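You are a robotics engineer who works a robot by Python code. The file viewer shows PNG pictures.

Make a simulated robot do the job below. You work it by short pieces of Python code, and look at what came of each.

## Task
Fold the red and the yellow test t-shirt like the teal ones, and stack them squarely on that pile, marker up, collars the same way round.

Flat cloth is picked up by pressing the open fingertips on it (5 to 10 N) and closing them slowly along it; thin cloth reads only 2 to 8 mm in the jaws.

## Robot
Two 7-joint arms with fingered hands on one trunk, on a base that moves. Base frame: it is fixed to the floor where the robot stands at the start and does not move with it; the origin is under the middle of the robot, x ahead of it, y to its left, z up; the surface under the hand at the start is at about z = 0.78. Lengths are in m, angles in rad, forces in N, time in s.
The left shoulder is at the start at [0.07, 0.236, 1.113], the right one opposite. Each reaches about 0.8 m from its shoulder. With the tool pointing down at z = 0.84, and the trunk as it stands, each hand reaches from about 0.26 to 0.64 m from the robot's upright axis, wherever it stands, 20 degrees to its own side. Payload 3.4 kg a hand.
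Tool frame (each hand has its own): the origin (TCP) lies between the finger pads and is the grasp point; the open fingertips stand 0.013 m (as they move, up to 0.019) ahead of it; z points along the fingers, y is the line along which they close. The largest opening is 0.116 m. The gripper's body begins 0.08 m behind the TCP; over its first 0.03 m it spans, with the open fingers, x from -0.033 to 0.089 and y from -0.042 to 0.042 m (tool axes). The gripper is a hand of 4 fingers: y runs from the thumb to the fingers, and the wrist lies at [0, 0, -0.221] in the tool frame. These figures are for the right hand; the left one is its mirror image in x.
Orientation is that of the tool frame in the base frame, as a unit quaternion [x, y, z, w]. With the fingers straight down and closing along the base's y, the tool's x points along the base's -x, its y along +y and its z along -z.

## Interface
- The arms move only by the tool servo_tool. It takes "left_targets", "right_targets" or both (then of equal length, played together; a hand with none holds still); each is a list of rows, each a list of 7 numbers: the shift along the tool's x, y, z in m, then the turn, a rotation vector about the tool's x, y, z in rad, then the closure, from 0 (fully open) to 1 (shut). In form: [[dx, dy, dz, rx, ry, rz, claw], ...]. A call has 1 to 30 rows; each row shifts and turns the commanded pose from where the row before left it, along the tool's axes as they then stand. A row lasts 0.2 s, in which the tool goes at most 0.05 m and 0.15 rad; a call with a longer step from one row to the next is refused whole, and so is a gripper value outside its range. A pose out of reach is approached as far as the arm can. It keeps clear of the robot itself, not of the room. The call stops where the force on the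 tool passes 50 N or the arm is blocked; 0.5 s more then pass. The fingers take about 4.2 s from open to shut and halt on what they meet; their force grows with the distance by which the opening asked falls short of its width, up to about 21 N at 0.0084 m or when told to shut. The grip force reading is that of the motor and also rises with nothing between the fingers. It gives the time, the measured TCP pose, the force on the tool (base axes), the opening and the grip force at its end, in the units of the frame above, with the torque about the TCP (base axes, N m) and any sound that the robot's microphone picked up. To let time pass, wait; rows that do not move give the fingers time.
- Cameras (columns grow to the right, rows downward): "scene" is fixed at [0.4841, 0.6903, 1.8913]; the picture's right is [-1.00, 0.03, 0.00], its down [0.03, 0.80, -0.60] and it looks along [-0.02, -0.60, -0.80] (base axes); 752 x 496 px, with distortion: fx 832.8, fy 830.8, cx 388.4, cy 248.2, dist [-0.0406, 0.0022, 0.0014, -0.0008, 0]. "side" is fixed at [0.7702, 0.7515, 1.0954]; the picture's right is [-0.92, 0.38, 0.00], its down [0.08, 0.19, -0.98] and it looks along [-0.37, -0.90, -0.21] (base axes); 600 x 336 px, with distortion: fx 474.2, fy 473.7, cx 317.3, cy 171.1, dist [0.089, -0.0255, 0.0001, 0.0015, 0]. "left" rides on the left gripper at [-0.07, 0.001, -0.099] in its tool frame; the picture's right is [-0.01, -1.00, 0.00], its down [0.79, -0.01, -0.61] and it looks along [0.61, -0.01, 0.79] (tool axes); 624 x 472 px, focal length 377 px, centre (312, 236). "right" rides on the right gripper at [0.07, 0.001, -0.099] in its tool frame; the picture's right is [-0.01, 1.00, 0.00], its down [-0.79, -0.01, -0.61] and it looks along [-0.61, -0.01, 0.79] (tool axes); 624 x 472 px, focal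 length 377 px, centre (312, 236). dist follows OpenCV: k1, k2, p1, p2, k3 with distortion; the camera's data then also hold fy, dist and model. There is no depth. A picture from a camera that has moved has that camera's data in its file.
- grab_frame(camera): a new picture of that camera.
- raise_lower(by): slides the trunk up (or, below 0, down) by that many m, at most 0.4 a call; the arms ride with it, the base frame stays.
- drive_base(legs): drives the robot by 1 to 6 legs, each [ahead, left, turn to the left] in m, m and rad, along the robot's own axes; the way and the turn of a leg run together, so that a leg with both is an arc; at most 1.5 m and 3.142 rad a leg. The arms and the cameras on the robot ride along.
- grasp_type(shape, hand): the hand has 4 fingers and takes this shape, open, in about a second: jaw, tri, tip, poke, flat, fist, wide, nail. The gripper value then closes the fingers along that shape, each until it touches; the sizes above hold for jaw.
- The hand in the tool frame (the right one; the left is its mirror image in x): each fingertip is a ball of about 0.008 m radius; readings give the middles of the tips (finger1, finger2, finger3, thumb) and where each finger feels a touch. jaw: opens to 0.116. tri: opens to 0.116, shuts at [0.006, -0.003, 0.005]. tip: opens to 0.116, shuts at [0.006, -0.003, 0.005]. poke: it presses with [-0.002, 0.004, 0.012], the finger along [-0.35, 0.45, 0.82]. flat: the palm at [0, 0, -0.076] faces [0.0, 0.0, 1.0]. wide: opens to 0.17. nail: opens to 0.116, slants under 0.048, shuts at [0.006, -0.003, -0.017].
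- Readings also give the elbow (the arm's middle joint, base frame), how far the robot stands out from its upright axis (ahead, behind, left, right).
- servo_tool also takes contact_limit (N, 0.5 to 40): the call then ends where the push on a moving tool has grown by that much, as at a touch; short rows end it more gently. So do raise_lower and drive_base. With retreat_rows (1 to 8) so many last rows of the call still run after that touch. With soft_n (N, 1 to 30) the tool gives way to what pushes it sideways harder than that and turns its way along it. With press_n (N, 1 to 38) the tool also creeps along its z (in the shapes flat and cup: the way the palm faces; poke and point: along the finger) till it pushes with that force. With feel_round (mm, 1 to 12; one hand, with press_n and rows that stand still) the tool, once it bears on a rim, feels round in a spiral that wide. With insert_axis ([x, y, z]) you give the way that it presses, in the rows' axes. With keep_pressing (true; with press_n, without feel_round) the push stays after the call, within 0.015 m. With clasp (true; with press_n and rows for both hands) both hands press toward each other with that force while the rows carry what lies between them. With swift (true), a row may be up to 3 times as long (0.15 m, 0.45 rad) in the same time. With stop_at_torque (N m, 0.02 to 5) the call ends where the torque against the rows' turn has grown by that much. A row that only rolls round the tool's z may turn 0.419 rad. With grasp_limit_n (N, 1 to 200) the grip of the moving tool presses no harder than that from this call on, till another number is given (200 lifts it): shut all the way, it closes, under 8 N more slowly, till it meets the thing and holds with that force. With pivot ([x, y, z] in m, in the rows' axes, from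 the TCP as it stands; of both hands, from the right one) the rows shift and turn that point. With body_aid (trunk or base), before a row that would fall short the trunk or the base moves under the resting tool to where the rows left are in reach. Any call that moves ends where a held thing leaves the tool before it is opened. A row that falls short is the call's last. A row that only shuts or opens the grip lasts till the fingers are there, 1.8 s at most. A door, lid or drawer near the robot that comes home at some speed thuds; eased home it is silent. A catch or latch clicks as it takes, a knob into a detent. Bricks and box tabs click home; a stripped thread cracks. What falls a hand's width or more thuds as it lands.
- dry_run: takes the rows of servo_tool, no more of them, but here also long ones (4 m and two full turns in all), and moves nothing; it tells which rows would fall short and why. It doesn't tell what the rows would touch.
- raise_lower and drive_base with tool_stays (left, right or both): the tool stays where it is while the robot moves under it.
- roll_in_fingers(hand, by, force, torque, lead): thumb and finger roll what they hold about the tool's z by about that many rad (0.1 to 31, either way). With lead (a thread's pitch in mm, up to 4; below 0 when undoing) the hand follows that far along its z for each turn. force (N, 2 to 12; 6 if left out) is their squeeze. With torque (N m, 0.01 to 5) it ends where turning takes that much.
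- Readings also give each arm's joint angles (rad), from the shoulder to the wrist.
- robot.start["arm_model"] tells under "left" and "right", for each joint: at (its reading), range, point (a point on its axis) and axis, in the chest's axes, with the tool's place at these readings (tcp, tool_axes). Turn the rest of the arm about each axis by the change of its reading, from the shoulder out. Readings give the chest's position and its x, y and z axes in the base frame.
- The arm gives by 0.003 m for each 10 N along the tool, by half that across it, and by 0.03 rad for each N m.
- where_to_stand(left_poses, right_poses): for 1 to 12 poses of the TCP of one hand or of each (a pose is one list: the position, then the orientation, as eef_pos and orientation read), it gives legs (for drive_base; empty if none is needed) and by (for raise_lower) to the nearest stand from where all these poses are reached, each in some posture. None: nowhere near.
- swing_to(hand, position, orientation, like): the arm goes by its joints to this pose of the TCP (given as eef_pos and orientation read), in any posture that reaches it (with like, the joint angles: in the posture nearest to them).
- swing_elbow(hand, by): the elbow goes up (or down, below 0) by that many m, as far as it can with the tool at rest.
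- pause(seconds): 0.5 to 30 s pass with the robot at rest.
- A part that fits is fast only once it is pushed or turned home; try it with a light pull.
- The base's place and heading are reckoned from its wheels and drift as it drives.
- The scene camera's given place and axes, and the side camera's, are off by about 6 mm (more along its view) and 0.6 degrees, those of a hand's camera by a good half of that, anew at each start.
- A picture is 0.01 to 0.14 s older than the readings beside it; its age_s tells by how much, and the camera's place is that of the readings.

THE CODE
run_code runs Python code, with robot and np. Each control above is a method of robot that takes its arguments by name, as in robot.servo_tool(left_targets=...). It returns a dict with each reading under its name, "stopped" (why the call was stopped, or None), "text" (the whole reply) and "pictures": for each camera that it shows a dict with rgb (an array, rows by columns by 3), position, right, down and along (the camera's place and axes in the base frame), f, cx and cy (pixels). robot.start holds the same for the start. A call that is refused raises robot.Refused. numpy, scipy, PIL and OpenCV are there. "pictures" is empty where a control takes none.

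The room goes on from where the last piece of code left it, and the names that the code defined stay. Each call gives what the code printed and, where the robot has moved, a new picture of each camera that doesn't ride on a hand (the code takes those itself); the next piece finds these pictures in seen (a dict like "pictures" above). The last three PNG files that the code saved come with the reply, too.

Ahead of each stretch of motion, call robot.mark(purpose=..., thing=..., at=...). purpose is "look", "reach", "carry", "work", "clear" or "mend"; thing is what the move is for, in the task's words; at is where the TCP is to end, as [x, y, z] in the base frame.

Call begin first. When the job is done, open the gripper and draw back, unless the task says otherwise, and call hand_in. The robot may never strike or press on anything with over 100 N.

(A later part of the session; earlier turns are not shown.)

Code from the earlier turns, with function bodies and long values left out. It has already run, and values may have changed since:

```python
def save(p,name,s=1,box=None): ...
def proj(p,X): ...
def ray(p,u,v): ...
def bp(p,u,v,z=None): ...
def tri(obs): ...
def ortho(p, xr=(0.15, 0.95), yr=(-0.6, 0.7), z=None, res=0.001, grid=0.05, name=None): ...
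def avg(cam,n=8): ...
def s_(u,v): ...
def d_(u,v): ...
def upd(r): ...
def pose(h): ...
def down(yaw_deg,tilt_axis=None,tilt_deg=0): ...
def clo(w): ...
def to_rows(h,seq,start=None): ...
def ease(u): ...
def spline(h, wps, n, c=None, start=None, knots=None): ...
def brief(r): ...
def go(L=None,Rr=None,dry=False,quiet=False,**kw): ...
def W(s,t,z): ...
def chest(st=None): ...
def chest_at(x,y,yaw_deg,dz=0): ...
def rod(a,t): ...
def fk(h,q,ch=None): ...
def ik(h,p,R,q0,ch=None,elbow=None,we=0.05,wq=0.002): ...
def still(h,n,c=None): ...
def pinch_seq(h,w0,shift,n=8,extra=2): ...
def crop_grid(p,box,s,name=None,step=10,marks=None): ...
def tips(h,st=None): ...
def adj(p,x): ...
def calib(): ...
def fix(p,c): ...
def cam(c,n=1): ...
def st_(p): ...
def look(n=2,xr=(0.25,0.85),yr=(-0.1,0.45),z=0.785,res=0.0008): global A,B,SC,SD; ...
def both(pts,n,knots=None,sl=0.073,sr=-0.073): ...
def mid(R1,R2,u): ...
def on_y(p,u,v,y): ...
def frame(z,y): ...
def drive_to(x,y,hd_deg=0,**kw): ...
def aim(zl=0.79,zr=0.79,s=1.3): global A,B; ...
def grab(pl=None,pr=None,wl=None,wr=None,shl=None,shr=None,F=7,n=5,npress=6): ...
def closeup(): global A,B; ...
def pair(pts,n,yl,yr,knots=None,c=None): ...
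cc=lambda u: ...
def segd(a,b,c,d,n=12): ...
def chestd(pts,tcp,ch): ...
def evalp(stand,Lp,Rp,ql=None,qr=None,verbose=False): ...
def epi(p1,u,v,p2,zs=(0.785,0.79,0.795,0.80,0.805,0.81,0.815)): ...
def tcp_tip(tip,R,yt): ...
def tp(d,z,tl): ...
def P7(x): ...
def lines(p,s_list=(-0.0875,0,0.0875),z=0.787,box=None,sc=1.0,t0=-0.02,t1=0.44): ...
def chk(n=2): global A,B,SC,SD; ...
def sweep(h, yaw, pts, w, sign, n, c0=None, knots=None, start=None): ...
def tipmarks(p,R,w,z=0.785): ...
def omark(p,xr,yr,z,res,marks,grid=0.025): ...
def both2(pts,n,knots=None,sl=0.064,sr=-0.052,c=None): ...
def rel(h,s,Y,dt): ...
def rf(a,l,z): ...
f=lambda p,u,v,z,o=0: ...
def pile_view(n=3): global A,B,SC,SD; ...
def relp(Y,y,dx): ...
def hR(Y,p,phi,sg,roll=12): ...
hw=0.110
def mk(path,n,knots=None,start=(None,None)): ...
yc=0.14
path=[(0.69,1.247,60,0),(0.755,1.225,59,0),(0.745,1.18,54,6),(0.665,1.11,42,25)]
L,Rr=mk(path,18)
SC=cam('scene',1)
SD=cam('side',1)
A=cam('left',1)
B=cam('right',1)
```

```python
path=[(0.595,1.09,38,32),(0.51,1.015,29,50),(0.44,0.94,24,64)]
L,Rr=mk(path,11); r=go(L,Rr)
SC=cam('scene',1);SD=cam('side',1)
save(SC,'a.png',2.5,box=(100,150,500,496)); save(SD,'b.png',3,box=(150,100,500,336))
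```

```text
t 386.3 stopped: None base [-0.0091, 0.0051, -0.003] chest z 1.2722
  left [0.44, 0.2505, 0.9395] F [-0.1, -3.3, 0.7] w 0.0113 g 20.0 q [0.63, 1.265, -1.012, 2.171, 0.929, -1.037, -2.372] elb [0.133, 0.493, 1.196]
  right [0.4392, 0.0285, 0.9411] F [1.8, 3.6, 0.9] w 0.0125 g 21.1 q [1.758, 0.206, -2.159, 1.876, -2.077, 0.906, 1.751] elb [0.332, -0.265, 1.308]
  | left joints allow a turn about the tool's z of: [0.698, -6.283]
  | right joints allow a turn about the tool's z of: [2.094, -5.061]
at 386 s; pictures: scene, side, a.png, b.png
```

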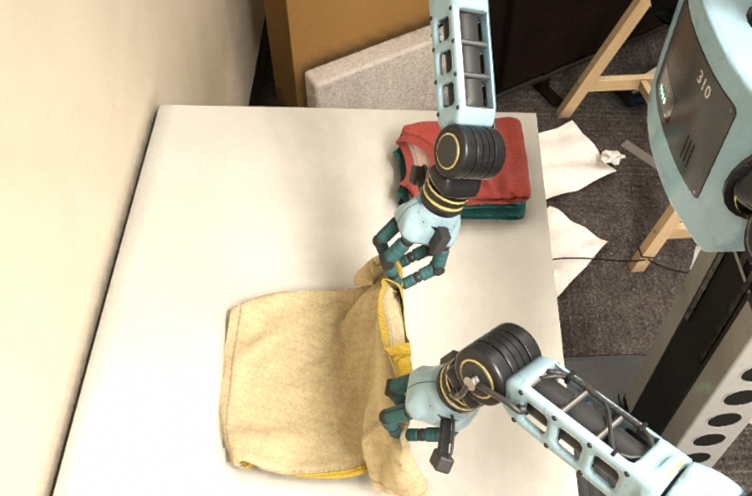

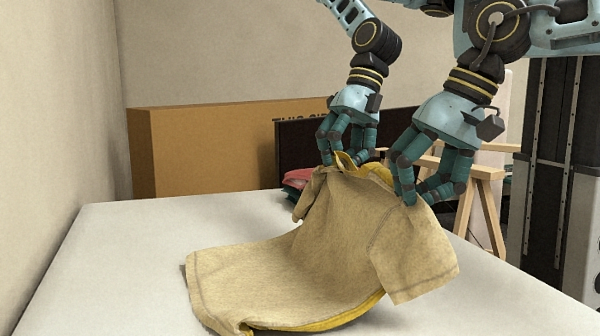

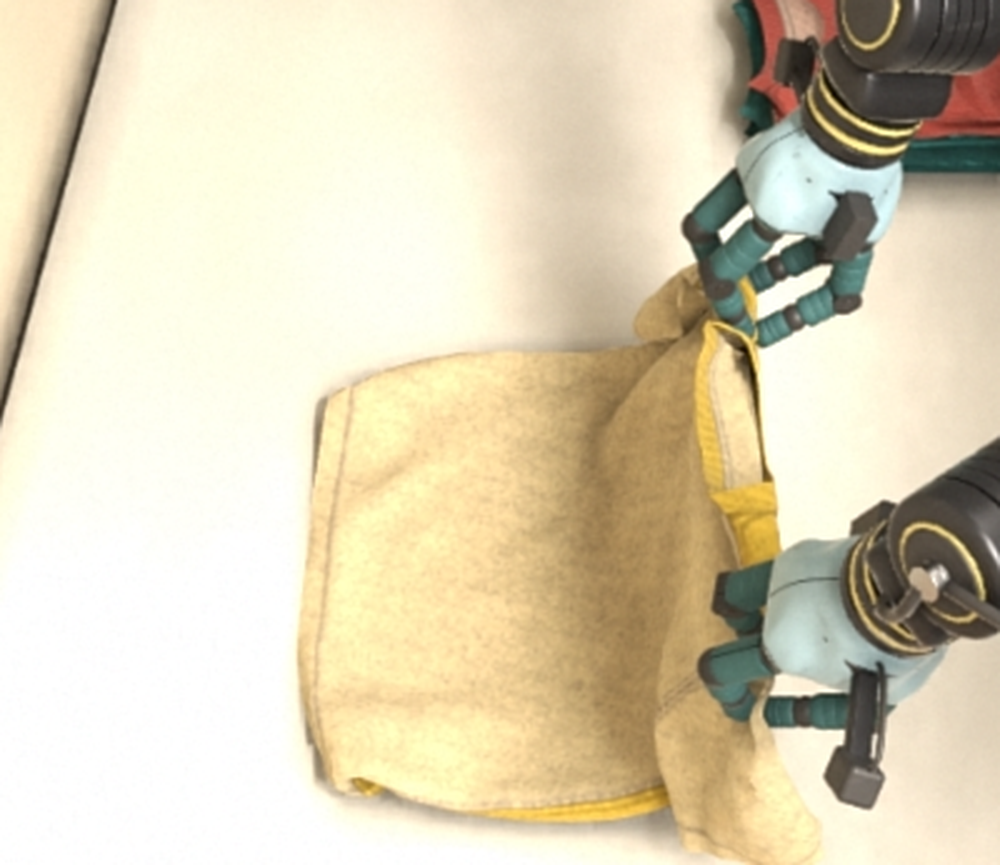

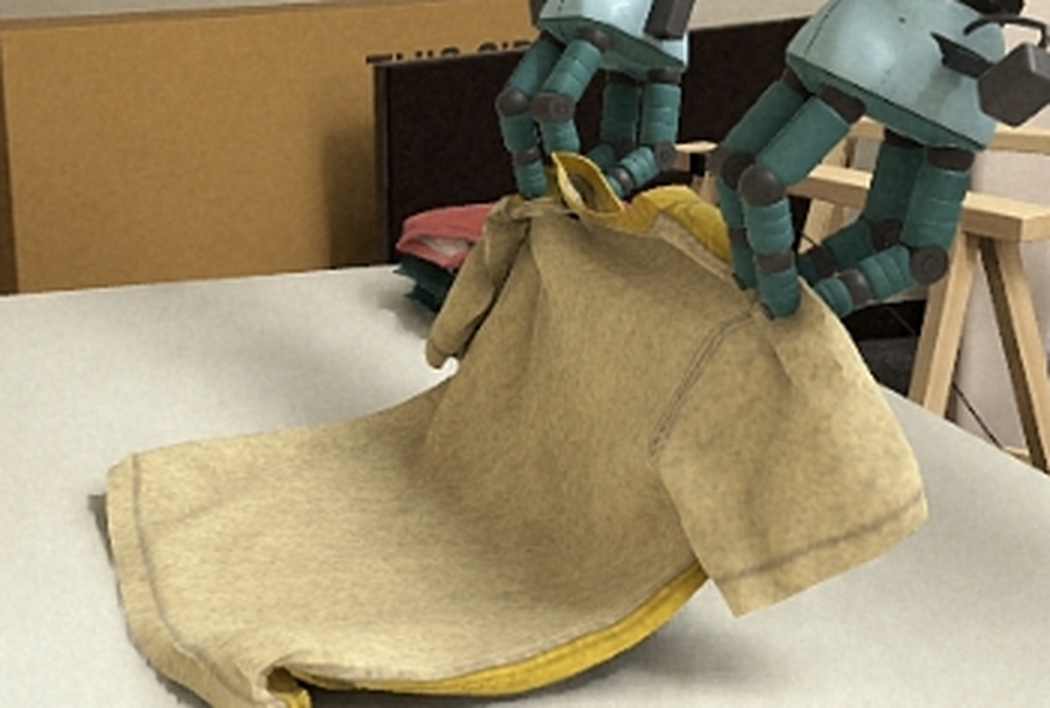

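```python
for u,v in [(231,308),(220,410),(236,467)]: print(bp(SC,u,v,0.785))
path=[(0.36,0.868,22,78),(0.285,0.814,22,88)]
L,Rr=mk(path,9); r=go(L,Rr)
A=cam('left',1);B=cam('right',1);SC=cam('scene',1);SD=cam('side',1)
save(np.hstack([A['rgb'],B['rgb']]),'h.png',1.3)
save(SC,'a.png',2.5,box=(180,200,600,496)); save(SD,'b.png',3,box=(180,130,560,336))
```

```text
[ 0.6992 -0.0174  0.785 ]
[0.7018 0.1568 0.785 ]
[0.6725 0.2437 0.785 ]
t 388.7 stopped: None base [-0.0091, 0.0051, -0.003] chest z 1.2718
  left [0.2847, 0.2505, 0.814] F [-0.1, -3.4, 1.3] w 0.0113 g 20.1 q [0.23, 1.326, -1.271, 2.295, 0.192, -0.897, -1.951] elb [0.088, 0.498, 1.183]
  right [0.285, 0.0302, 0.8141] F [1.6, 3.4, 1.1] w 0.0125 g 21.4 q [1.395, -0.045, -2.334, 1.925, -2.47, 1.15, 2.196] elb [0.325, -0.199, 1.205]
  | left joints allow a turn about the tool's z of: [1.047, -6.283]
  | right joints allow a turn about the tool's z of: [1.396, -5.585]
at 389 s; pictures: scene, side, h.png, a.png, b.png
```

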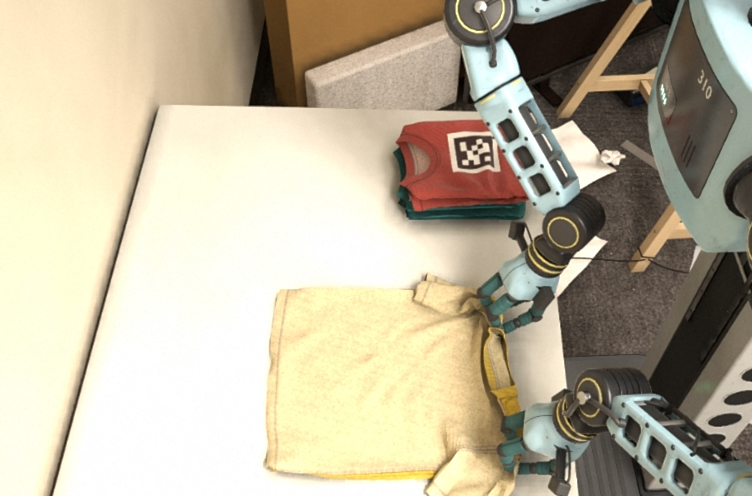

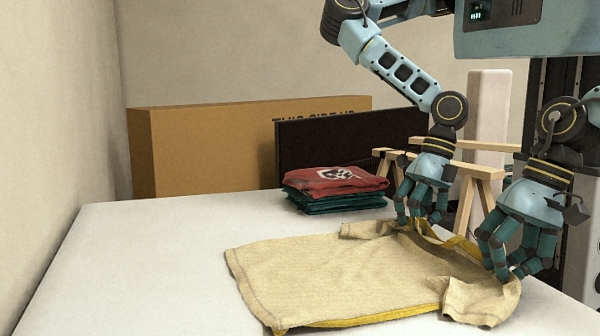

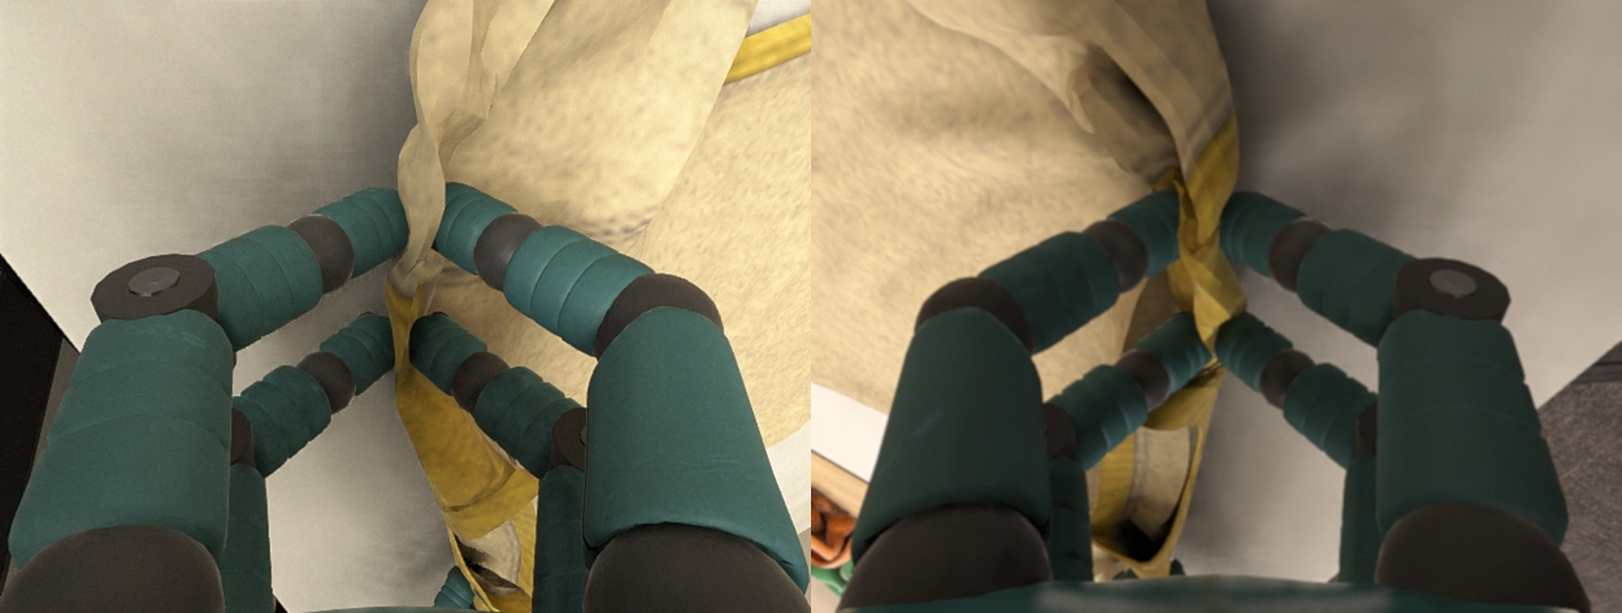

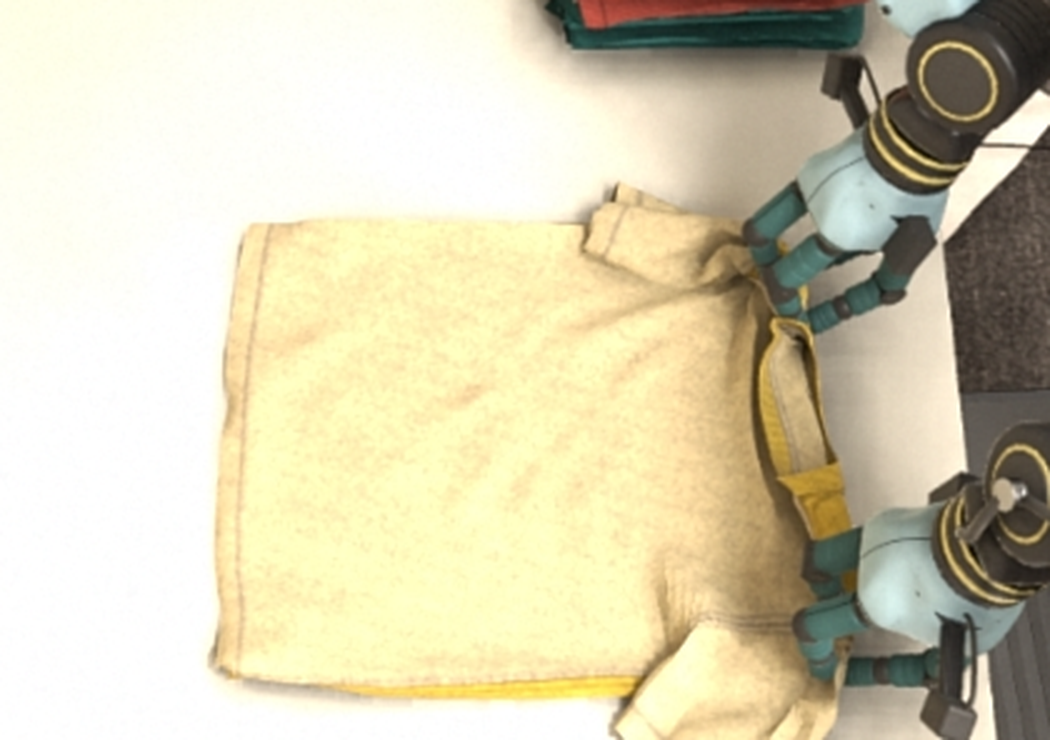

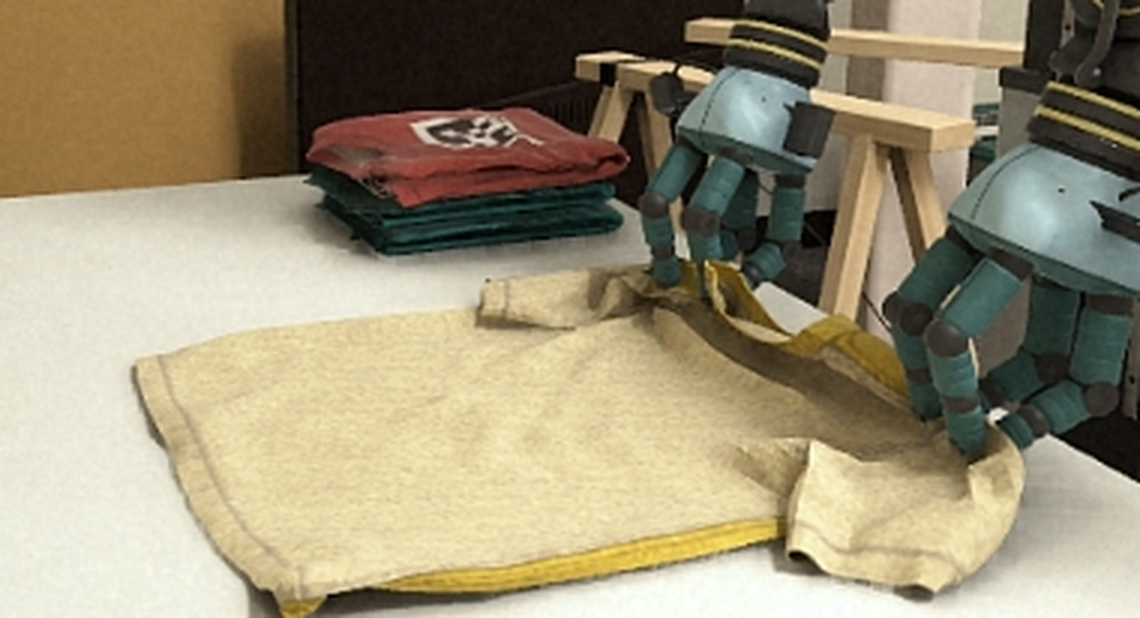

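```python
pts=[(0.282,0.813,22,0.008),(0.279,0.813,21,0.016),(0.273,0.813,19,0.023),(0.263,0.812,16,0.028),(0.250,0.812,13,0.03),(0.237,0.813,11,0.03),(0.227,0.820,10,0.03),(0.224,0.838,10,0.03),(0.232,0.865,10,0.03),(0.245,0.895,10,0.03)]
L=[(np.array([x,yc+hw,z]),hR(-270,p,88,1,roll=12*max(0,1-(i+1)/6)),clo(w)) for i,(x,z,p,w) in enumerate(pts)]
Rr=[(np.array([x,yc-hw,z]),hR(90,p,88,-1,roll=12*max(0,1-(i+1)/6)),clo(w)) for i,(x,z,p,w) in enumerate(pts)]
r=go(L,Rr,dry=True)
if 'every row is in reach' in r['text']:
    robot.mark(purpose="clear",thing="yellow test t-shirt",at=[0.245,0.14,0.895])
    r=go(L,Rr)
    look(2,xr=(0.18,0.75),yr=(-0.15,0.42))
```

```text
left_targets n 10 max step 0.033 0.063
right_targets n 10 max step 0.033 0.063
left hand would fall short: row 9, 10 (row 9: joint 4 at its end (1 is at the shoulder); short by 0.006 m and 0.0 rad; the last pose is in reach with the trunk moved by 0.05 m; with body_aid the robot looks for a place from which the rows are in reach)
left fingertips at the last pose, as now bent (base frame): [[0.239, 0.269, 0.893], [0.238, 0.231, 0.891], [0.252, 0.231, 0.894], [0.255, 0.269, 0.895]]
right fingertips at the last pose, as now bent (base frame): [[0.239, 0.011, 0.891], [0.239, 0.049, 0.89], [0.253, 0.049, 0.893], [0.256, 0.011, 0.894]]
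at 389 s; pictures: scene, side
```

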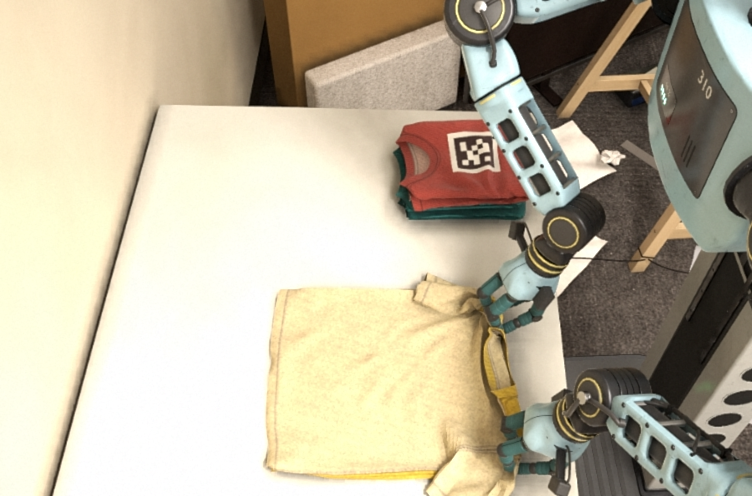

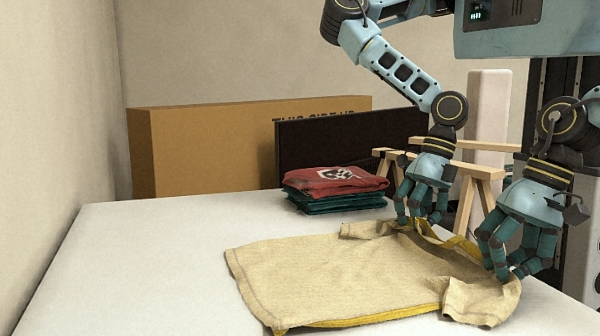

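```python
pts=[(0.282,0.813,22,0.008),(0.279,0.813,21,0.016),(0.273,0.813,19,0.023),(0.263,0.812,16,0.028),(0.250,0.812,13,0.03),(0.237,0.813,11,0.03),(0.228,0.820,10,0.03),(0.228,0.838,10,0.03),(0.25,0.86,11,0.03),(0.285,0.878,12,0.03)]
L=[(np.array([x,yc+hw,z]),hR(-270,p,88,1,roll=12*max(0,1-(i+1)/6)),clo(w)) for i,(x,z,p,w) in enumerate(pts)]
Rr=[(np.array([x,yc-hw,z]),hR(90,p,88,-1,roll=12*max(0,1-(i+1)/6)),clo(w)) for i,(x,z,p,w) in enumerate(pts)]
r=go(L,Rr,dry=True)
if 'every row is in reach' in r['text']:
    robot.mark(purpose="clear",thing="yellow test t-shirt",at=[0.285,0.14,0.878])
    r=go(L,Rr)
    look(2,xr=(0.18,0.75),yr=(-0.15,0.42))
```

```text
left_targets n 10 max step 0.039 0.063
right_targets n 10 max step 0.039 0.063
every row is in reach
left fingertips at the last pose, as now bent (base frame): [[0.279, 0.269, 0.875], [0.278, 0.231, 0.874], [0.292, 0.231, 0.877], [0.295, 0.269, 0.878]]
right fingertips at the last pose, as now bent (base frame): [[0.279, 0.011, 0.873], [0.279, 0.049, 0.873], [0.293, 0.049, 0.876], [0.296, 0.011, 0.877]]
t 392.2 stopped: None base [-0.0091, 0.0051, -0.003] chest z 1.2723
  left [0.2856, 0.2496, 0.8774] F [-0.1, -0.4, 0.3] w 0.0296 g 0.1 q [0.365, 1.346, -1.133, 2.447, 0.627, -1.22, -1.929] elb [0.101, 0.5, 1.196]
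  right [0.2863, 0.0299, 0.8758] F [0.5, 0.2, 0.6] w 0.03 g 0.0 q [1.496, 0.051, -2.119, 1.986, -2.089, 1.211, 2.114] elb [0.333, -0.222, 1.237]
  | left joints allow a turn about the tool's z of: [1.047, -6.283]
  | right joints allow a turn about the tool's z of: [1.571, -3.84]
at 392 s; pictures: scene, side, h.png, o.png
```

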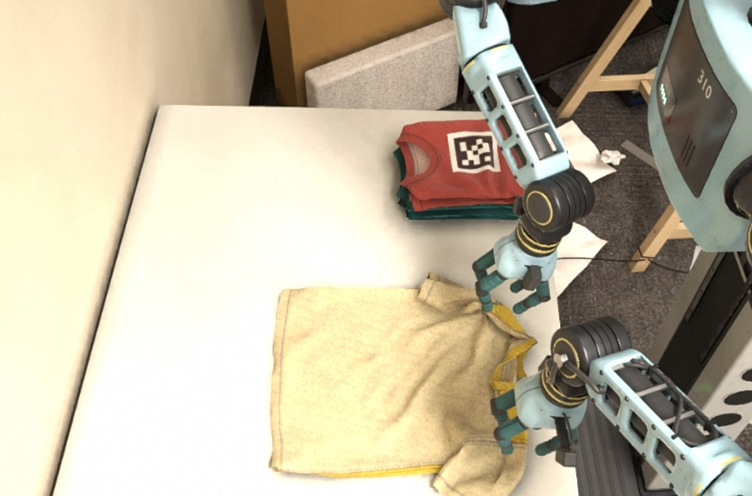

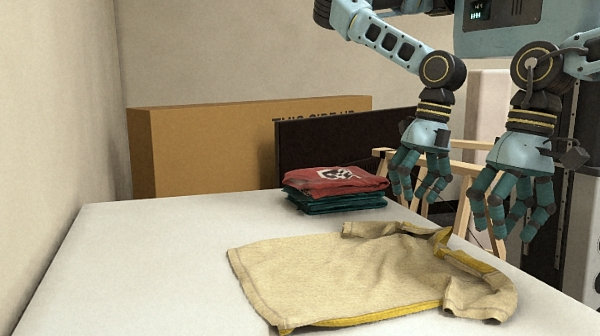

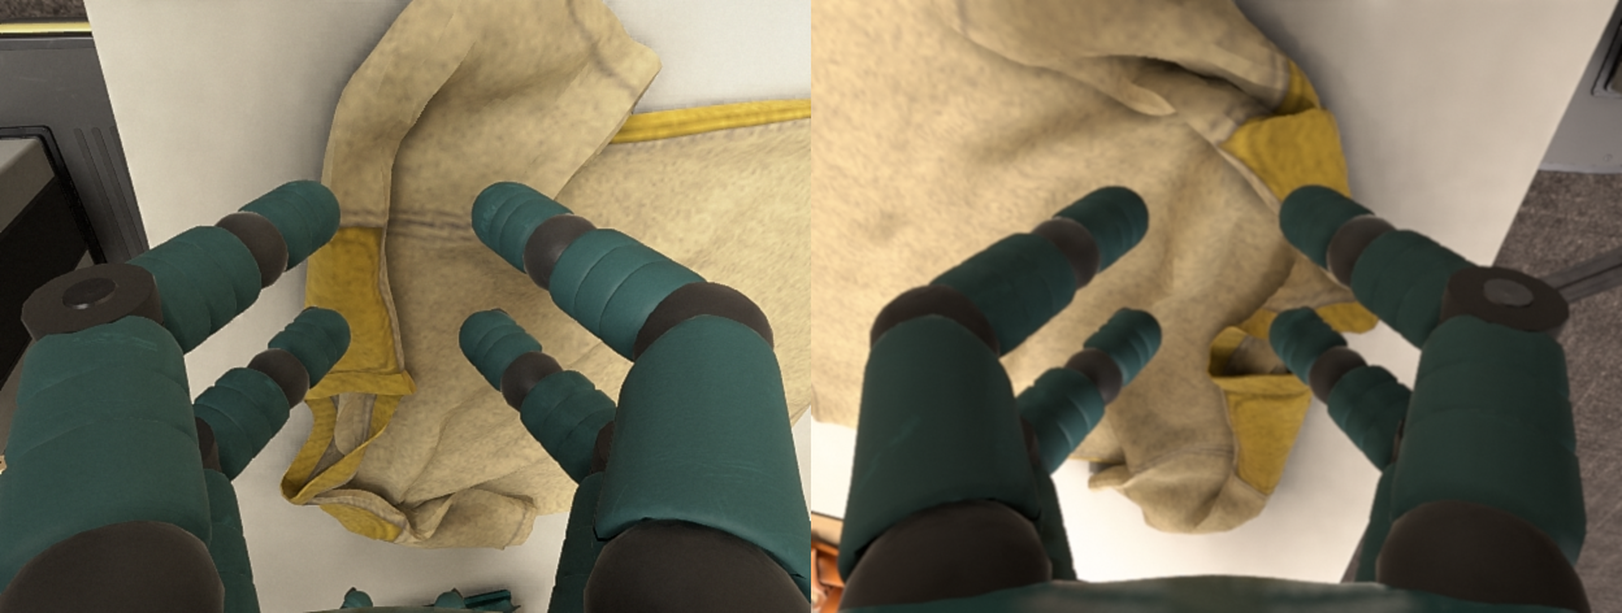

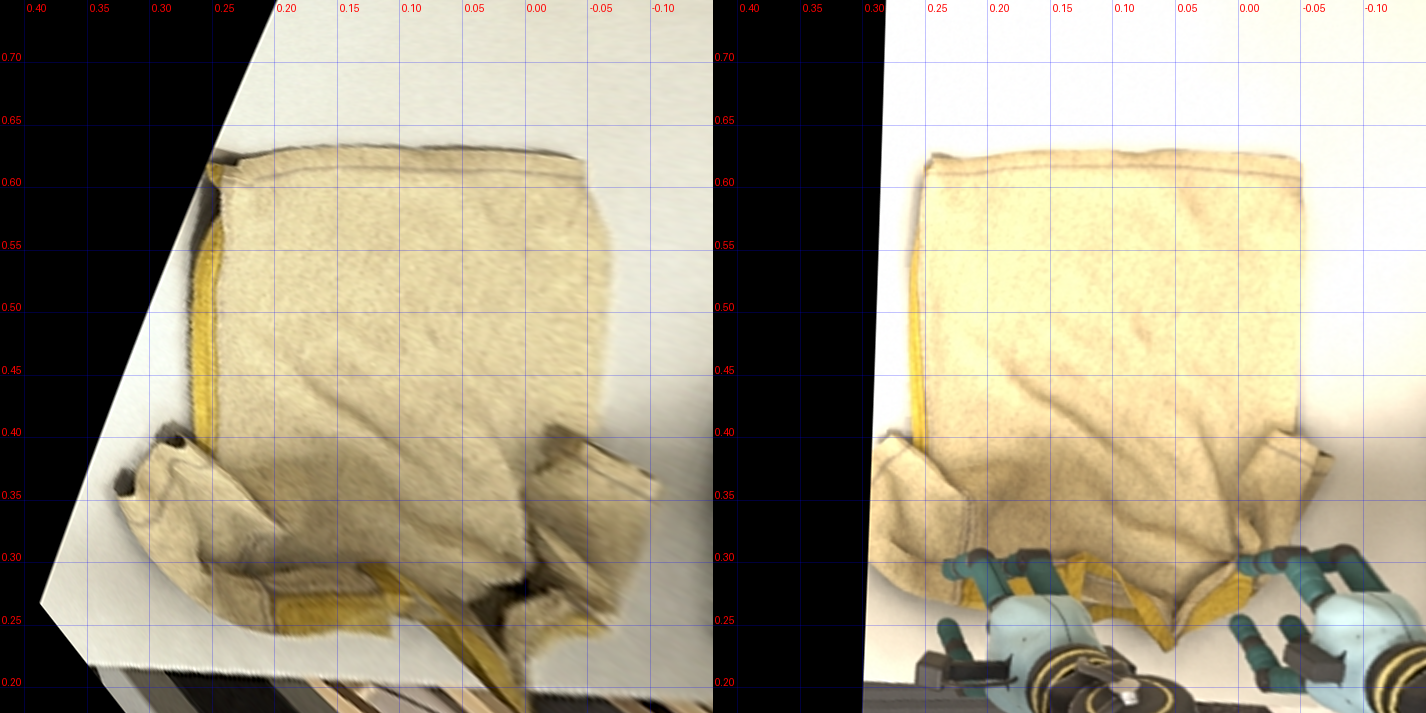

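```python
A=cam('left',4);B=cam('right',4);SC=cam('scene',4);SD=cam('side',4)
crop_grid(SD,(330,205,530,335),7,'a.png',step=20)
crop_grid(SC,(400,255,560,496),5,'b.png',step=20)
save(np.hstack([ortho(A,xr=(0.2,0.42),yr=(-0.1,0.34),z=0.795,res=0.0005,grid=0.025),ortho(B,xr=(0.2,0.42),yr=(-0.1,0.34),z=0.795,res=0.0005,grid=0.025)]),'o.png')
```

```text
at 392 s; pictures: a.png, b.png, o.png
```

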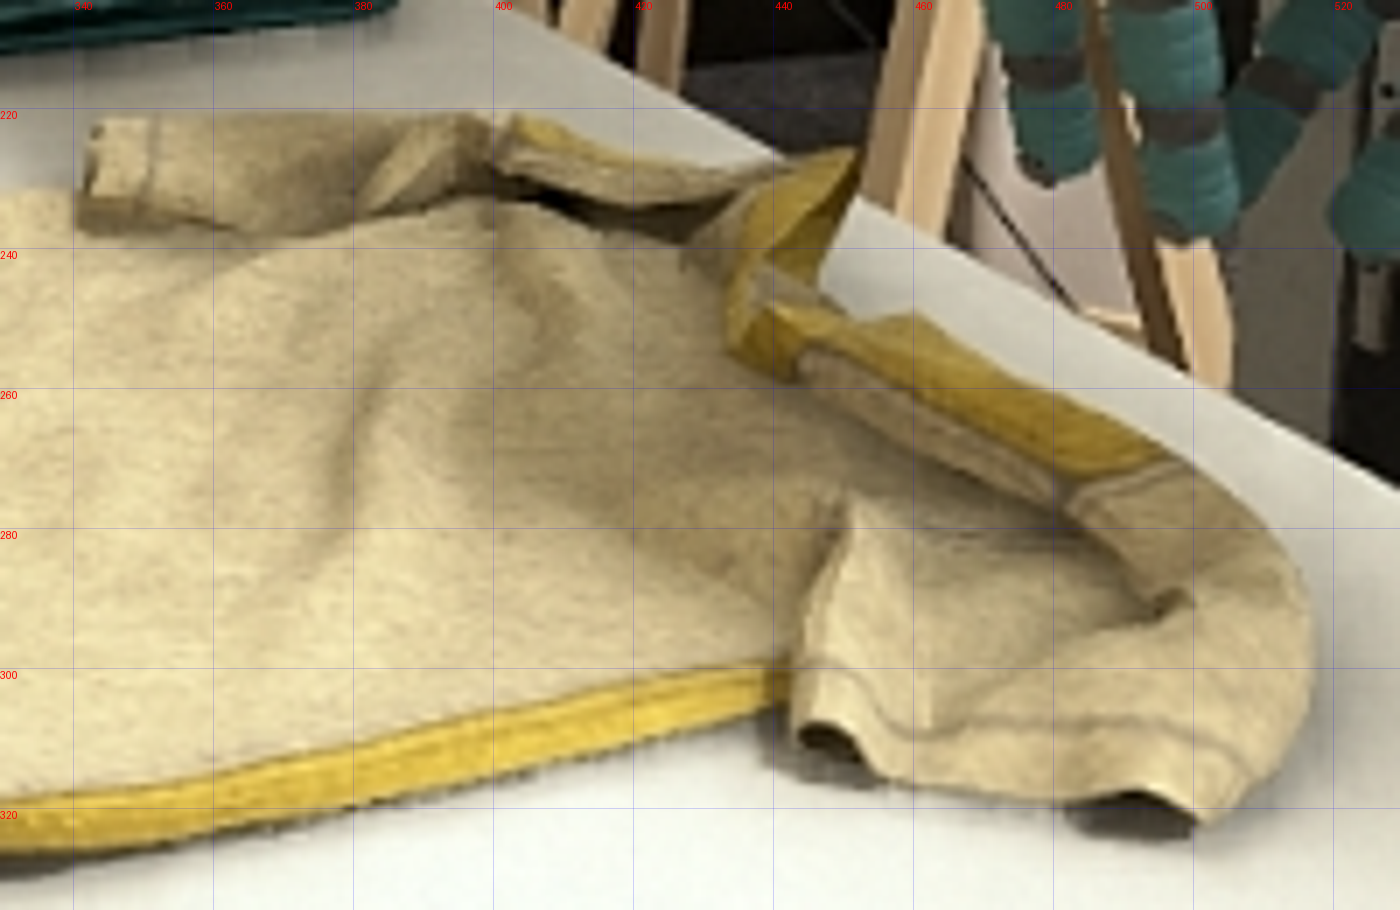

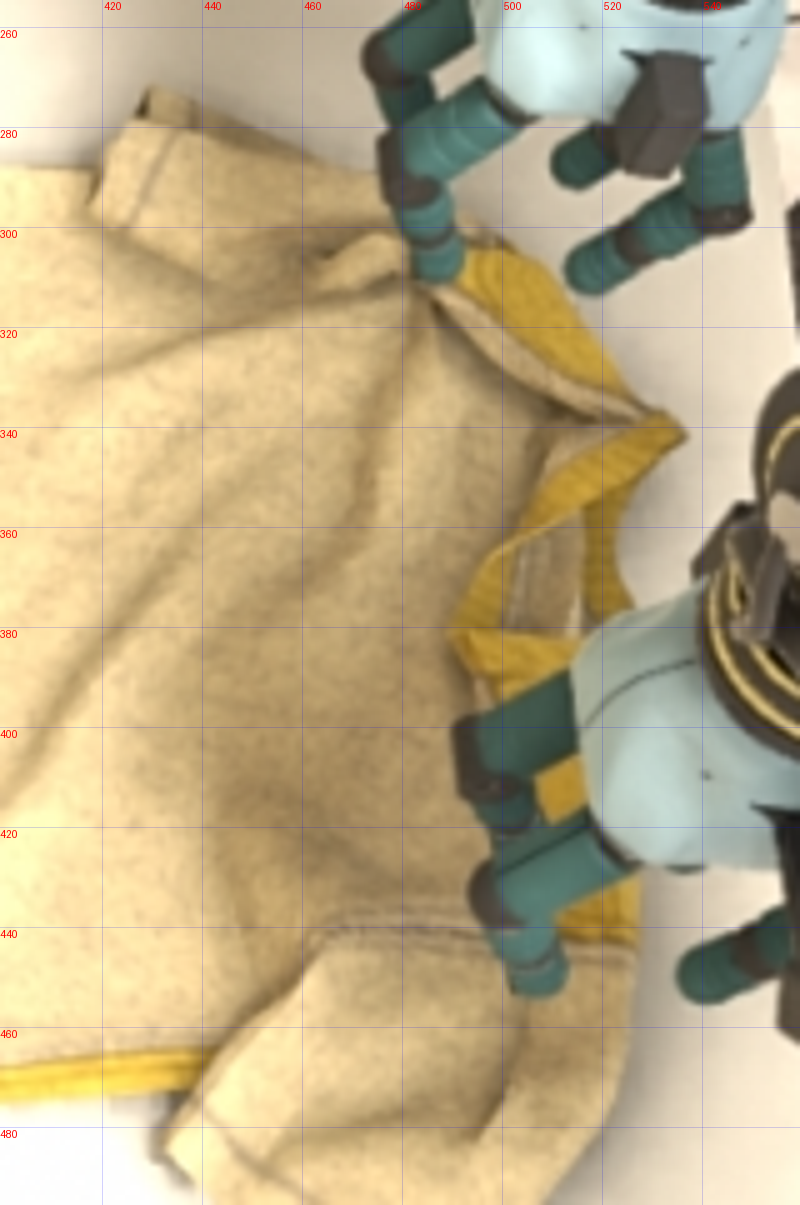

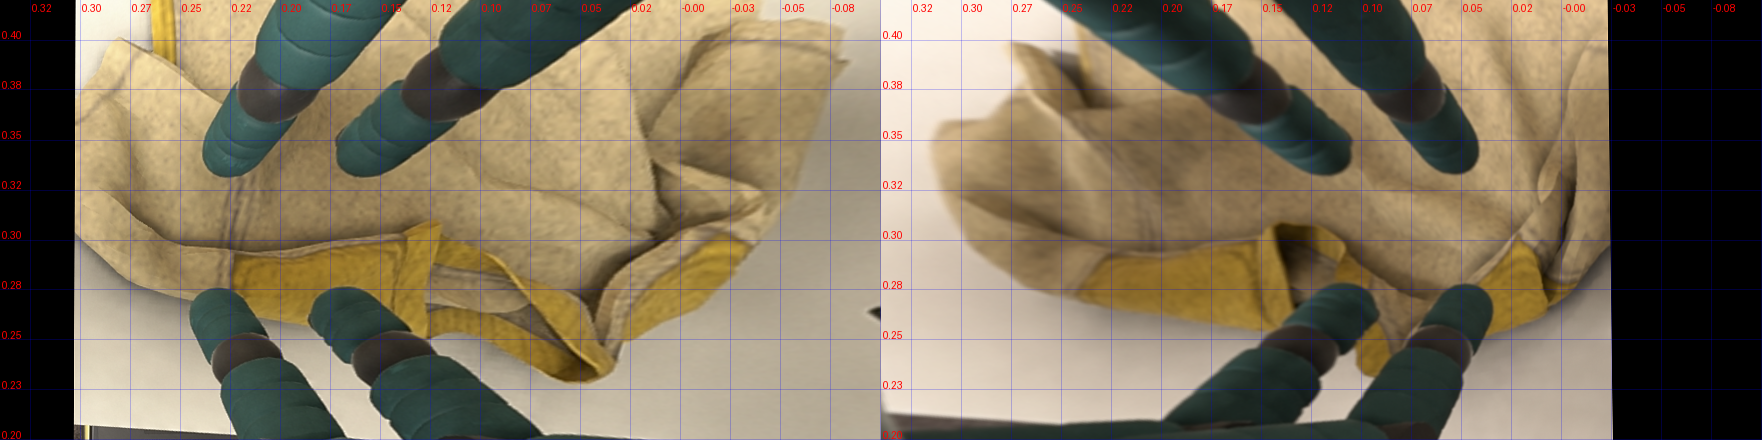

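```python
def swp(h,yaw,d,pts,n,knots,w0):
    # pts: (x,y,z,tilt,w) of the trailing tips; d: travel direction
    d=np.array([d[0],d[1],0.]); d/=np.linalg.norm(d); ax=np.cross([0,0,-1.],d)
    wps=[];ws=[]
    for x,y,z,tl,ww in pts:
        R=down(yaw,ax,tl); assert tl==0 or (R.apply([0,0,1])@d)*tl>0
        yt=-(ww/2+0.008)*np.sign(R.apply([0,1,0])@d)
        wps.append((tcp_tip([x,y,z],R,yt),R)); ws.append(ww)
    kn=np.array(knots,float); seq=spline(h,wps,n,knots=kn)
    return [(p,R,clo(np.interp(float(np.clip(ease((i+1)/n),0,1)),kn,[w0]+ws))) for i,(p,R,c) in enumerate(seq)]
dR=np.array([-0.595,-0.80]); print(down(143).apply([0,1,0]), down(-270).apply([0,1,0]))
for tl in (15,8,0):
    pl=[(0.332,0.186,0.825,tl,0.06),(0.327,0.184,0.798,tl,0.06),(0.27,0.184,0.798,tl,0.05),(0.228,0.184,0.801,tl*0.7,0.04),(0.215,0.184,0.812,tl*0.5,0.04)]
    s0=np.array([0.362,0.045])
    pr=[(*(s0-0.005*dR),0.83,15,0.06),(*s0,0.799,20,0.06),(*(s0+0.08*dR),0.798,20,0.05),(*(s0+0.155*dR),0.801,18,0.04),(*(s0+0.18*dR),0.814,15,0.04)]
    L=swp('left',-270,(-1,0),pl,24,[0,0.3,0.45,0.68,0.9,1],0.03); Rr=swp('right',143,dR,pr,24,[0,0.3,0.45,0.68,0.9,1],0.03)
    print('tilt',tl); r=go(L,Rr,dry=True)
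```

```text
[-0.6018 -0.7986  0.    ] [-1. -0.  0.]
tilt 15
left_targets n 24 max step 0.018 0.08
right_targets n 24 max step 0.027 0.176
every row is in reach
left fingertips at the last pose, as now bent (base frame): [[0.164, 0.204, 0.819], [0.164, 0.166, 0.819], [0.209, 0.166, 0.813], [0.21, 0.204, 0.813]]
right fingertips at the last pose, as now bent (base frame): [[0.24, -0.149, 0.828], [0.21, -0.127, 0.828], [0.236, -0.091, 0.816], [0.267, -0.114, 0.816]]
tilt 8
left_targets n 24 max step 0.018 0.059
right_targets n 24 max step 0.027 0.176
every row is in reach
left fingertips at the last pose, as now bent (base frame): [[0.164, 0.204, 0.815], [0.164, 0.166, 0.815], [0.209, 0.166, 0.812], [0.21, 0.204, 0.812]]
right fingertips at the last pose, as now bent (base frame): [[0.24, -0.149, 0.828], [0.21, -0.127, 0.828], [0.236, -0.091, 0.816], [0.267, -0.114, 0.816]]
tilt 0
left_targets n 24 max step 0.018 0.035
right_targets n 24 max step 0.027 0.176
every row is in reach
left fingertips at the last pose, as now bent (base frame): [[0.163, 0.204, 0.812], [0.163, 0.166, 0.812], [0.209, 0.166, 0.812], [0.209, 0.204, 0.812]]
right fingertips at the last pose, as now bent (base frame): [[0.24, -0.149, 0.828], [0.21, -0.127, 0.828], [0.236, -0.091, 0.816], [0.267, -0.114, 0.816]]
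at 392 s; pictures: scene, side
```

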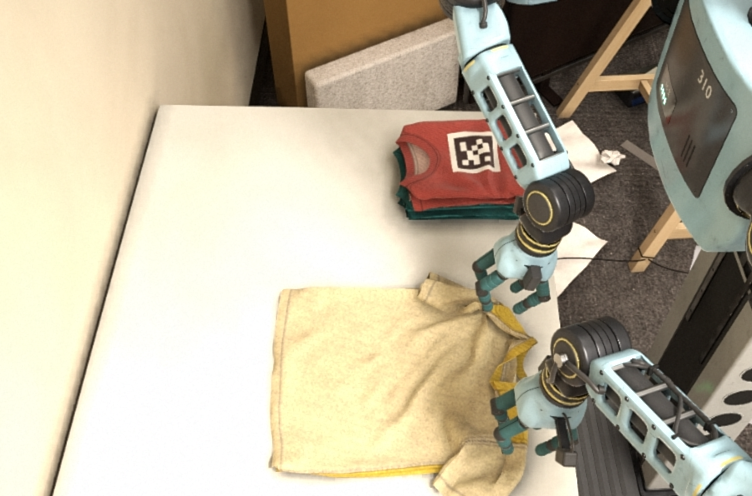

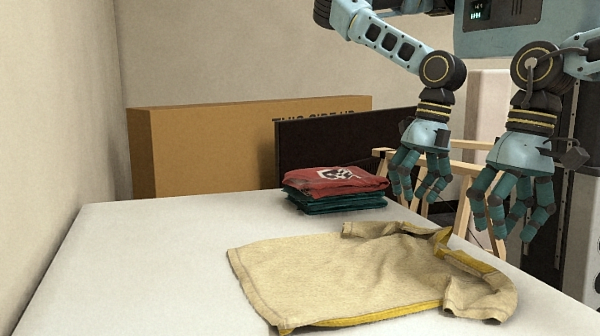

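```python
tl=15
pl=[(0.332,0.187,0.825,tl,0.06),(0.327,0.184,0.799,tl,0.06)]
pr=[(*(s0-0.005*dR),0.83,15,0.06),(*s0,0.801,20,0.06)]
L=swp('left',-270,(-1,0),pl,12,[0,0.7,1],0.03); Rr=swp('right',143,dR,pr,12,[0,0.75,1],0.03)
r=go(L,Rr,dry=True)
if 'every row is in reach' in r['text']:
    robot.mark(purpose="reach",thing="yellow test t-shirt",at=[float(v) for v in L[-1][0]])
    r=go(L,Rr); print(tips('left').round(3),tips('right').round(3))
    look(2,xr=(0.18,0.5),yr=(-0.15,0.35),res=0.0006)
```

```text
left_targets n 12 max step 0.014 0.087
right_targets n 12 max step 0.012 0.18
every row is in reach
left fingertips at the last pose, as now bent (base frame): [[0.268, 0.204, 0.815], [0.267, 0.166, 0.815], [0.312, 0.165, 0.803], [0.312, 0.203, 0.803]]
right fingertips at the last pose, as now bent (base frame): [[0.342, -0.012, 0.823], [0.312, 0.011, 0.823], [0.338, 0.046, 0.807], [0.368, 0.023, 0.807]]
right_targets n 12 max step 0.012 0.18
Traceback (most recent call last):
  File "code165", line 9, in <module>
    r=go(L,Rr); print(tips('left').round(3),tips('right').round(3))
  File "code7", line 54, in go
    r=upd(robot.servo_tool(**a,**kw))
          ~~~~~~~~~~~~~~~~^^^^^^^^^^
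Refused: row 5 steps farther than a row can; nothing moved
at 392 s; pictures: scene, side
```

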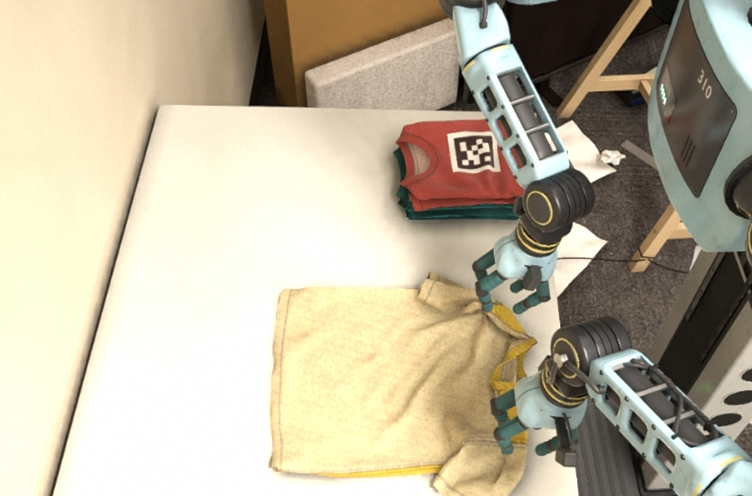

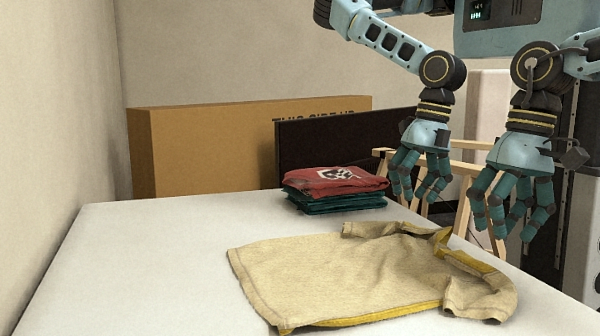

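```python
L=swp('left',-270,(-1,0),pl,15,[0,0.7,1],0.03); Rr=swp('right',143,dR,pr,15,[0,0.77,1],0.03)
r=go(L,Rr); print(tips('left').round(3),tips('right').round(3))
look(2,xr=(0.18,0.5),yr=(-0.15,0.35),res=0.0006)
```

```text
t 395.7 stopped: None base [-0.0091, 0.0051, -0.003] chest z 1.2723
  left [0.2916, 0.1846, 0.8132] F [-1.6, -0.3, 0.8] w 0.0597 g 0.2 q [0.517, 0.824, -1.166, 1.913, 1.016, -1.539, -2.162] elb [0.17, 0.422, 1.1]
  right [0.3416, 0.0187, 0.8191] F [-1.8, 0.4, 0.4] w 0.0597 g 0.0 q [1.309, -0.133, -2.103, 1.183, -1.48, 1.332, 0.417] elb [0.316, -0.172, 1.189]
  | left joints allow a turn about the tool's z of: [0.873, -5.76]
  | right joints allow a turn about the tool's z of: [2.618, -3.316]
[[0.254 0.203 0.819]
 [0.254 0.165 0.818]
 [0.328 0.166 0.799]
 [0.326 0.203 0.798]] [[ 0.334 -0.022  0.827]
 [ 0.304  0.     0.827]
 [ 0.346  0.057  0.802]
 [ 0.377  0.035  0.802]]
at 396 s; pictures: scene, side, h.png, o.png
```

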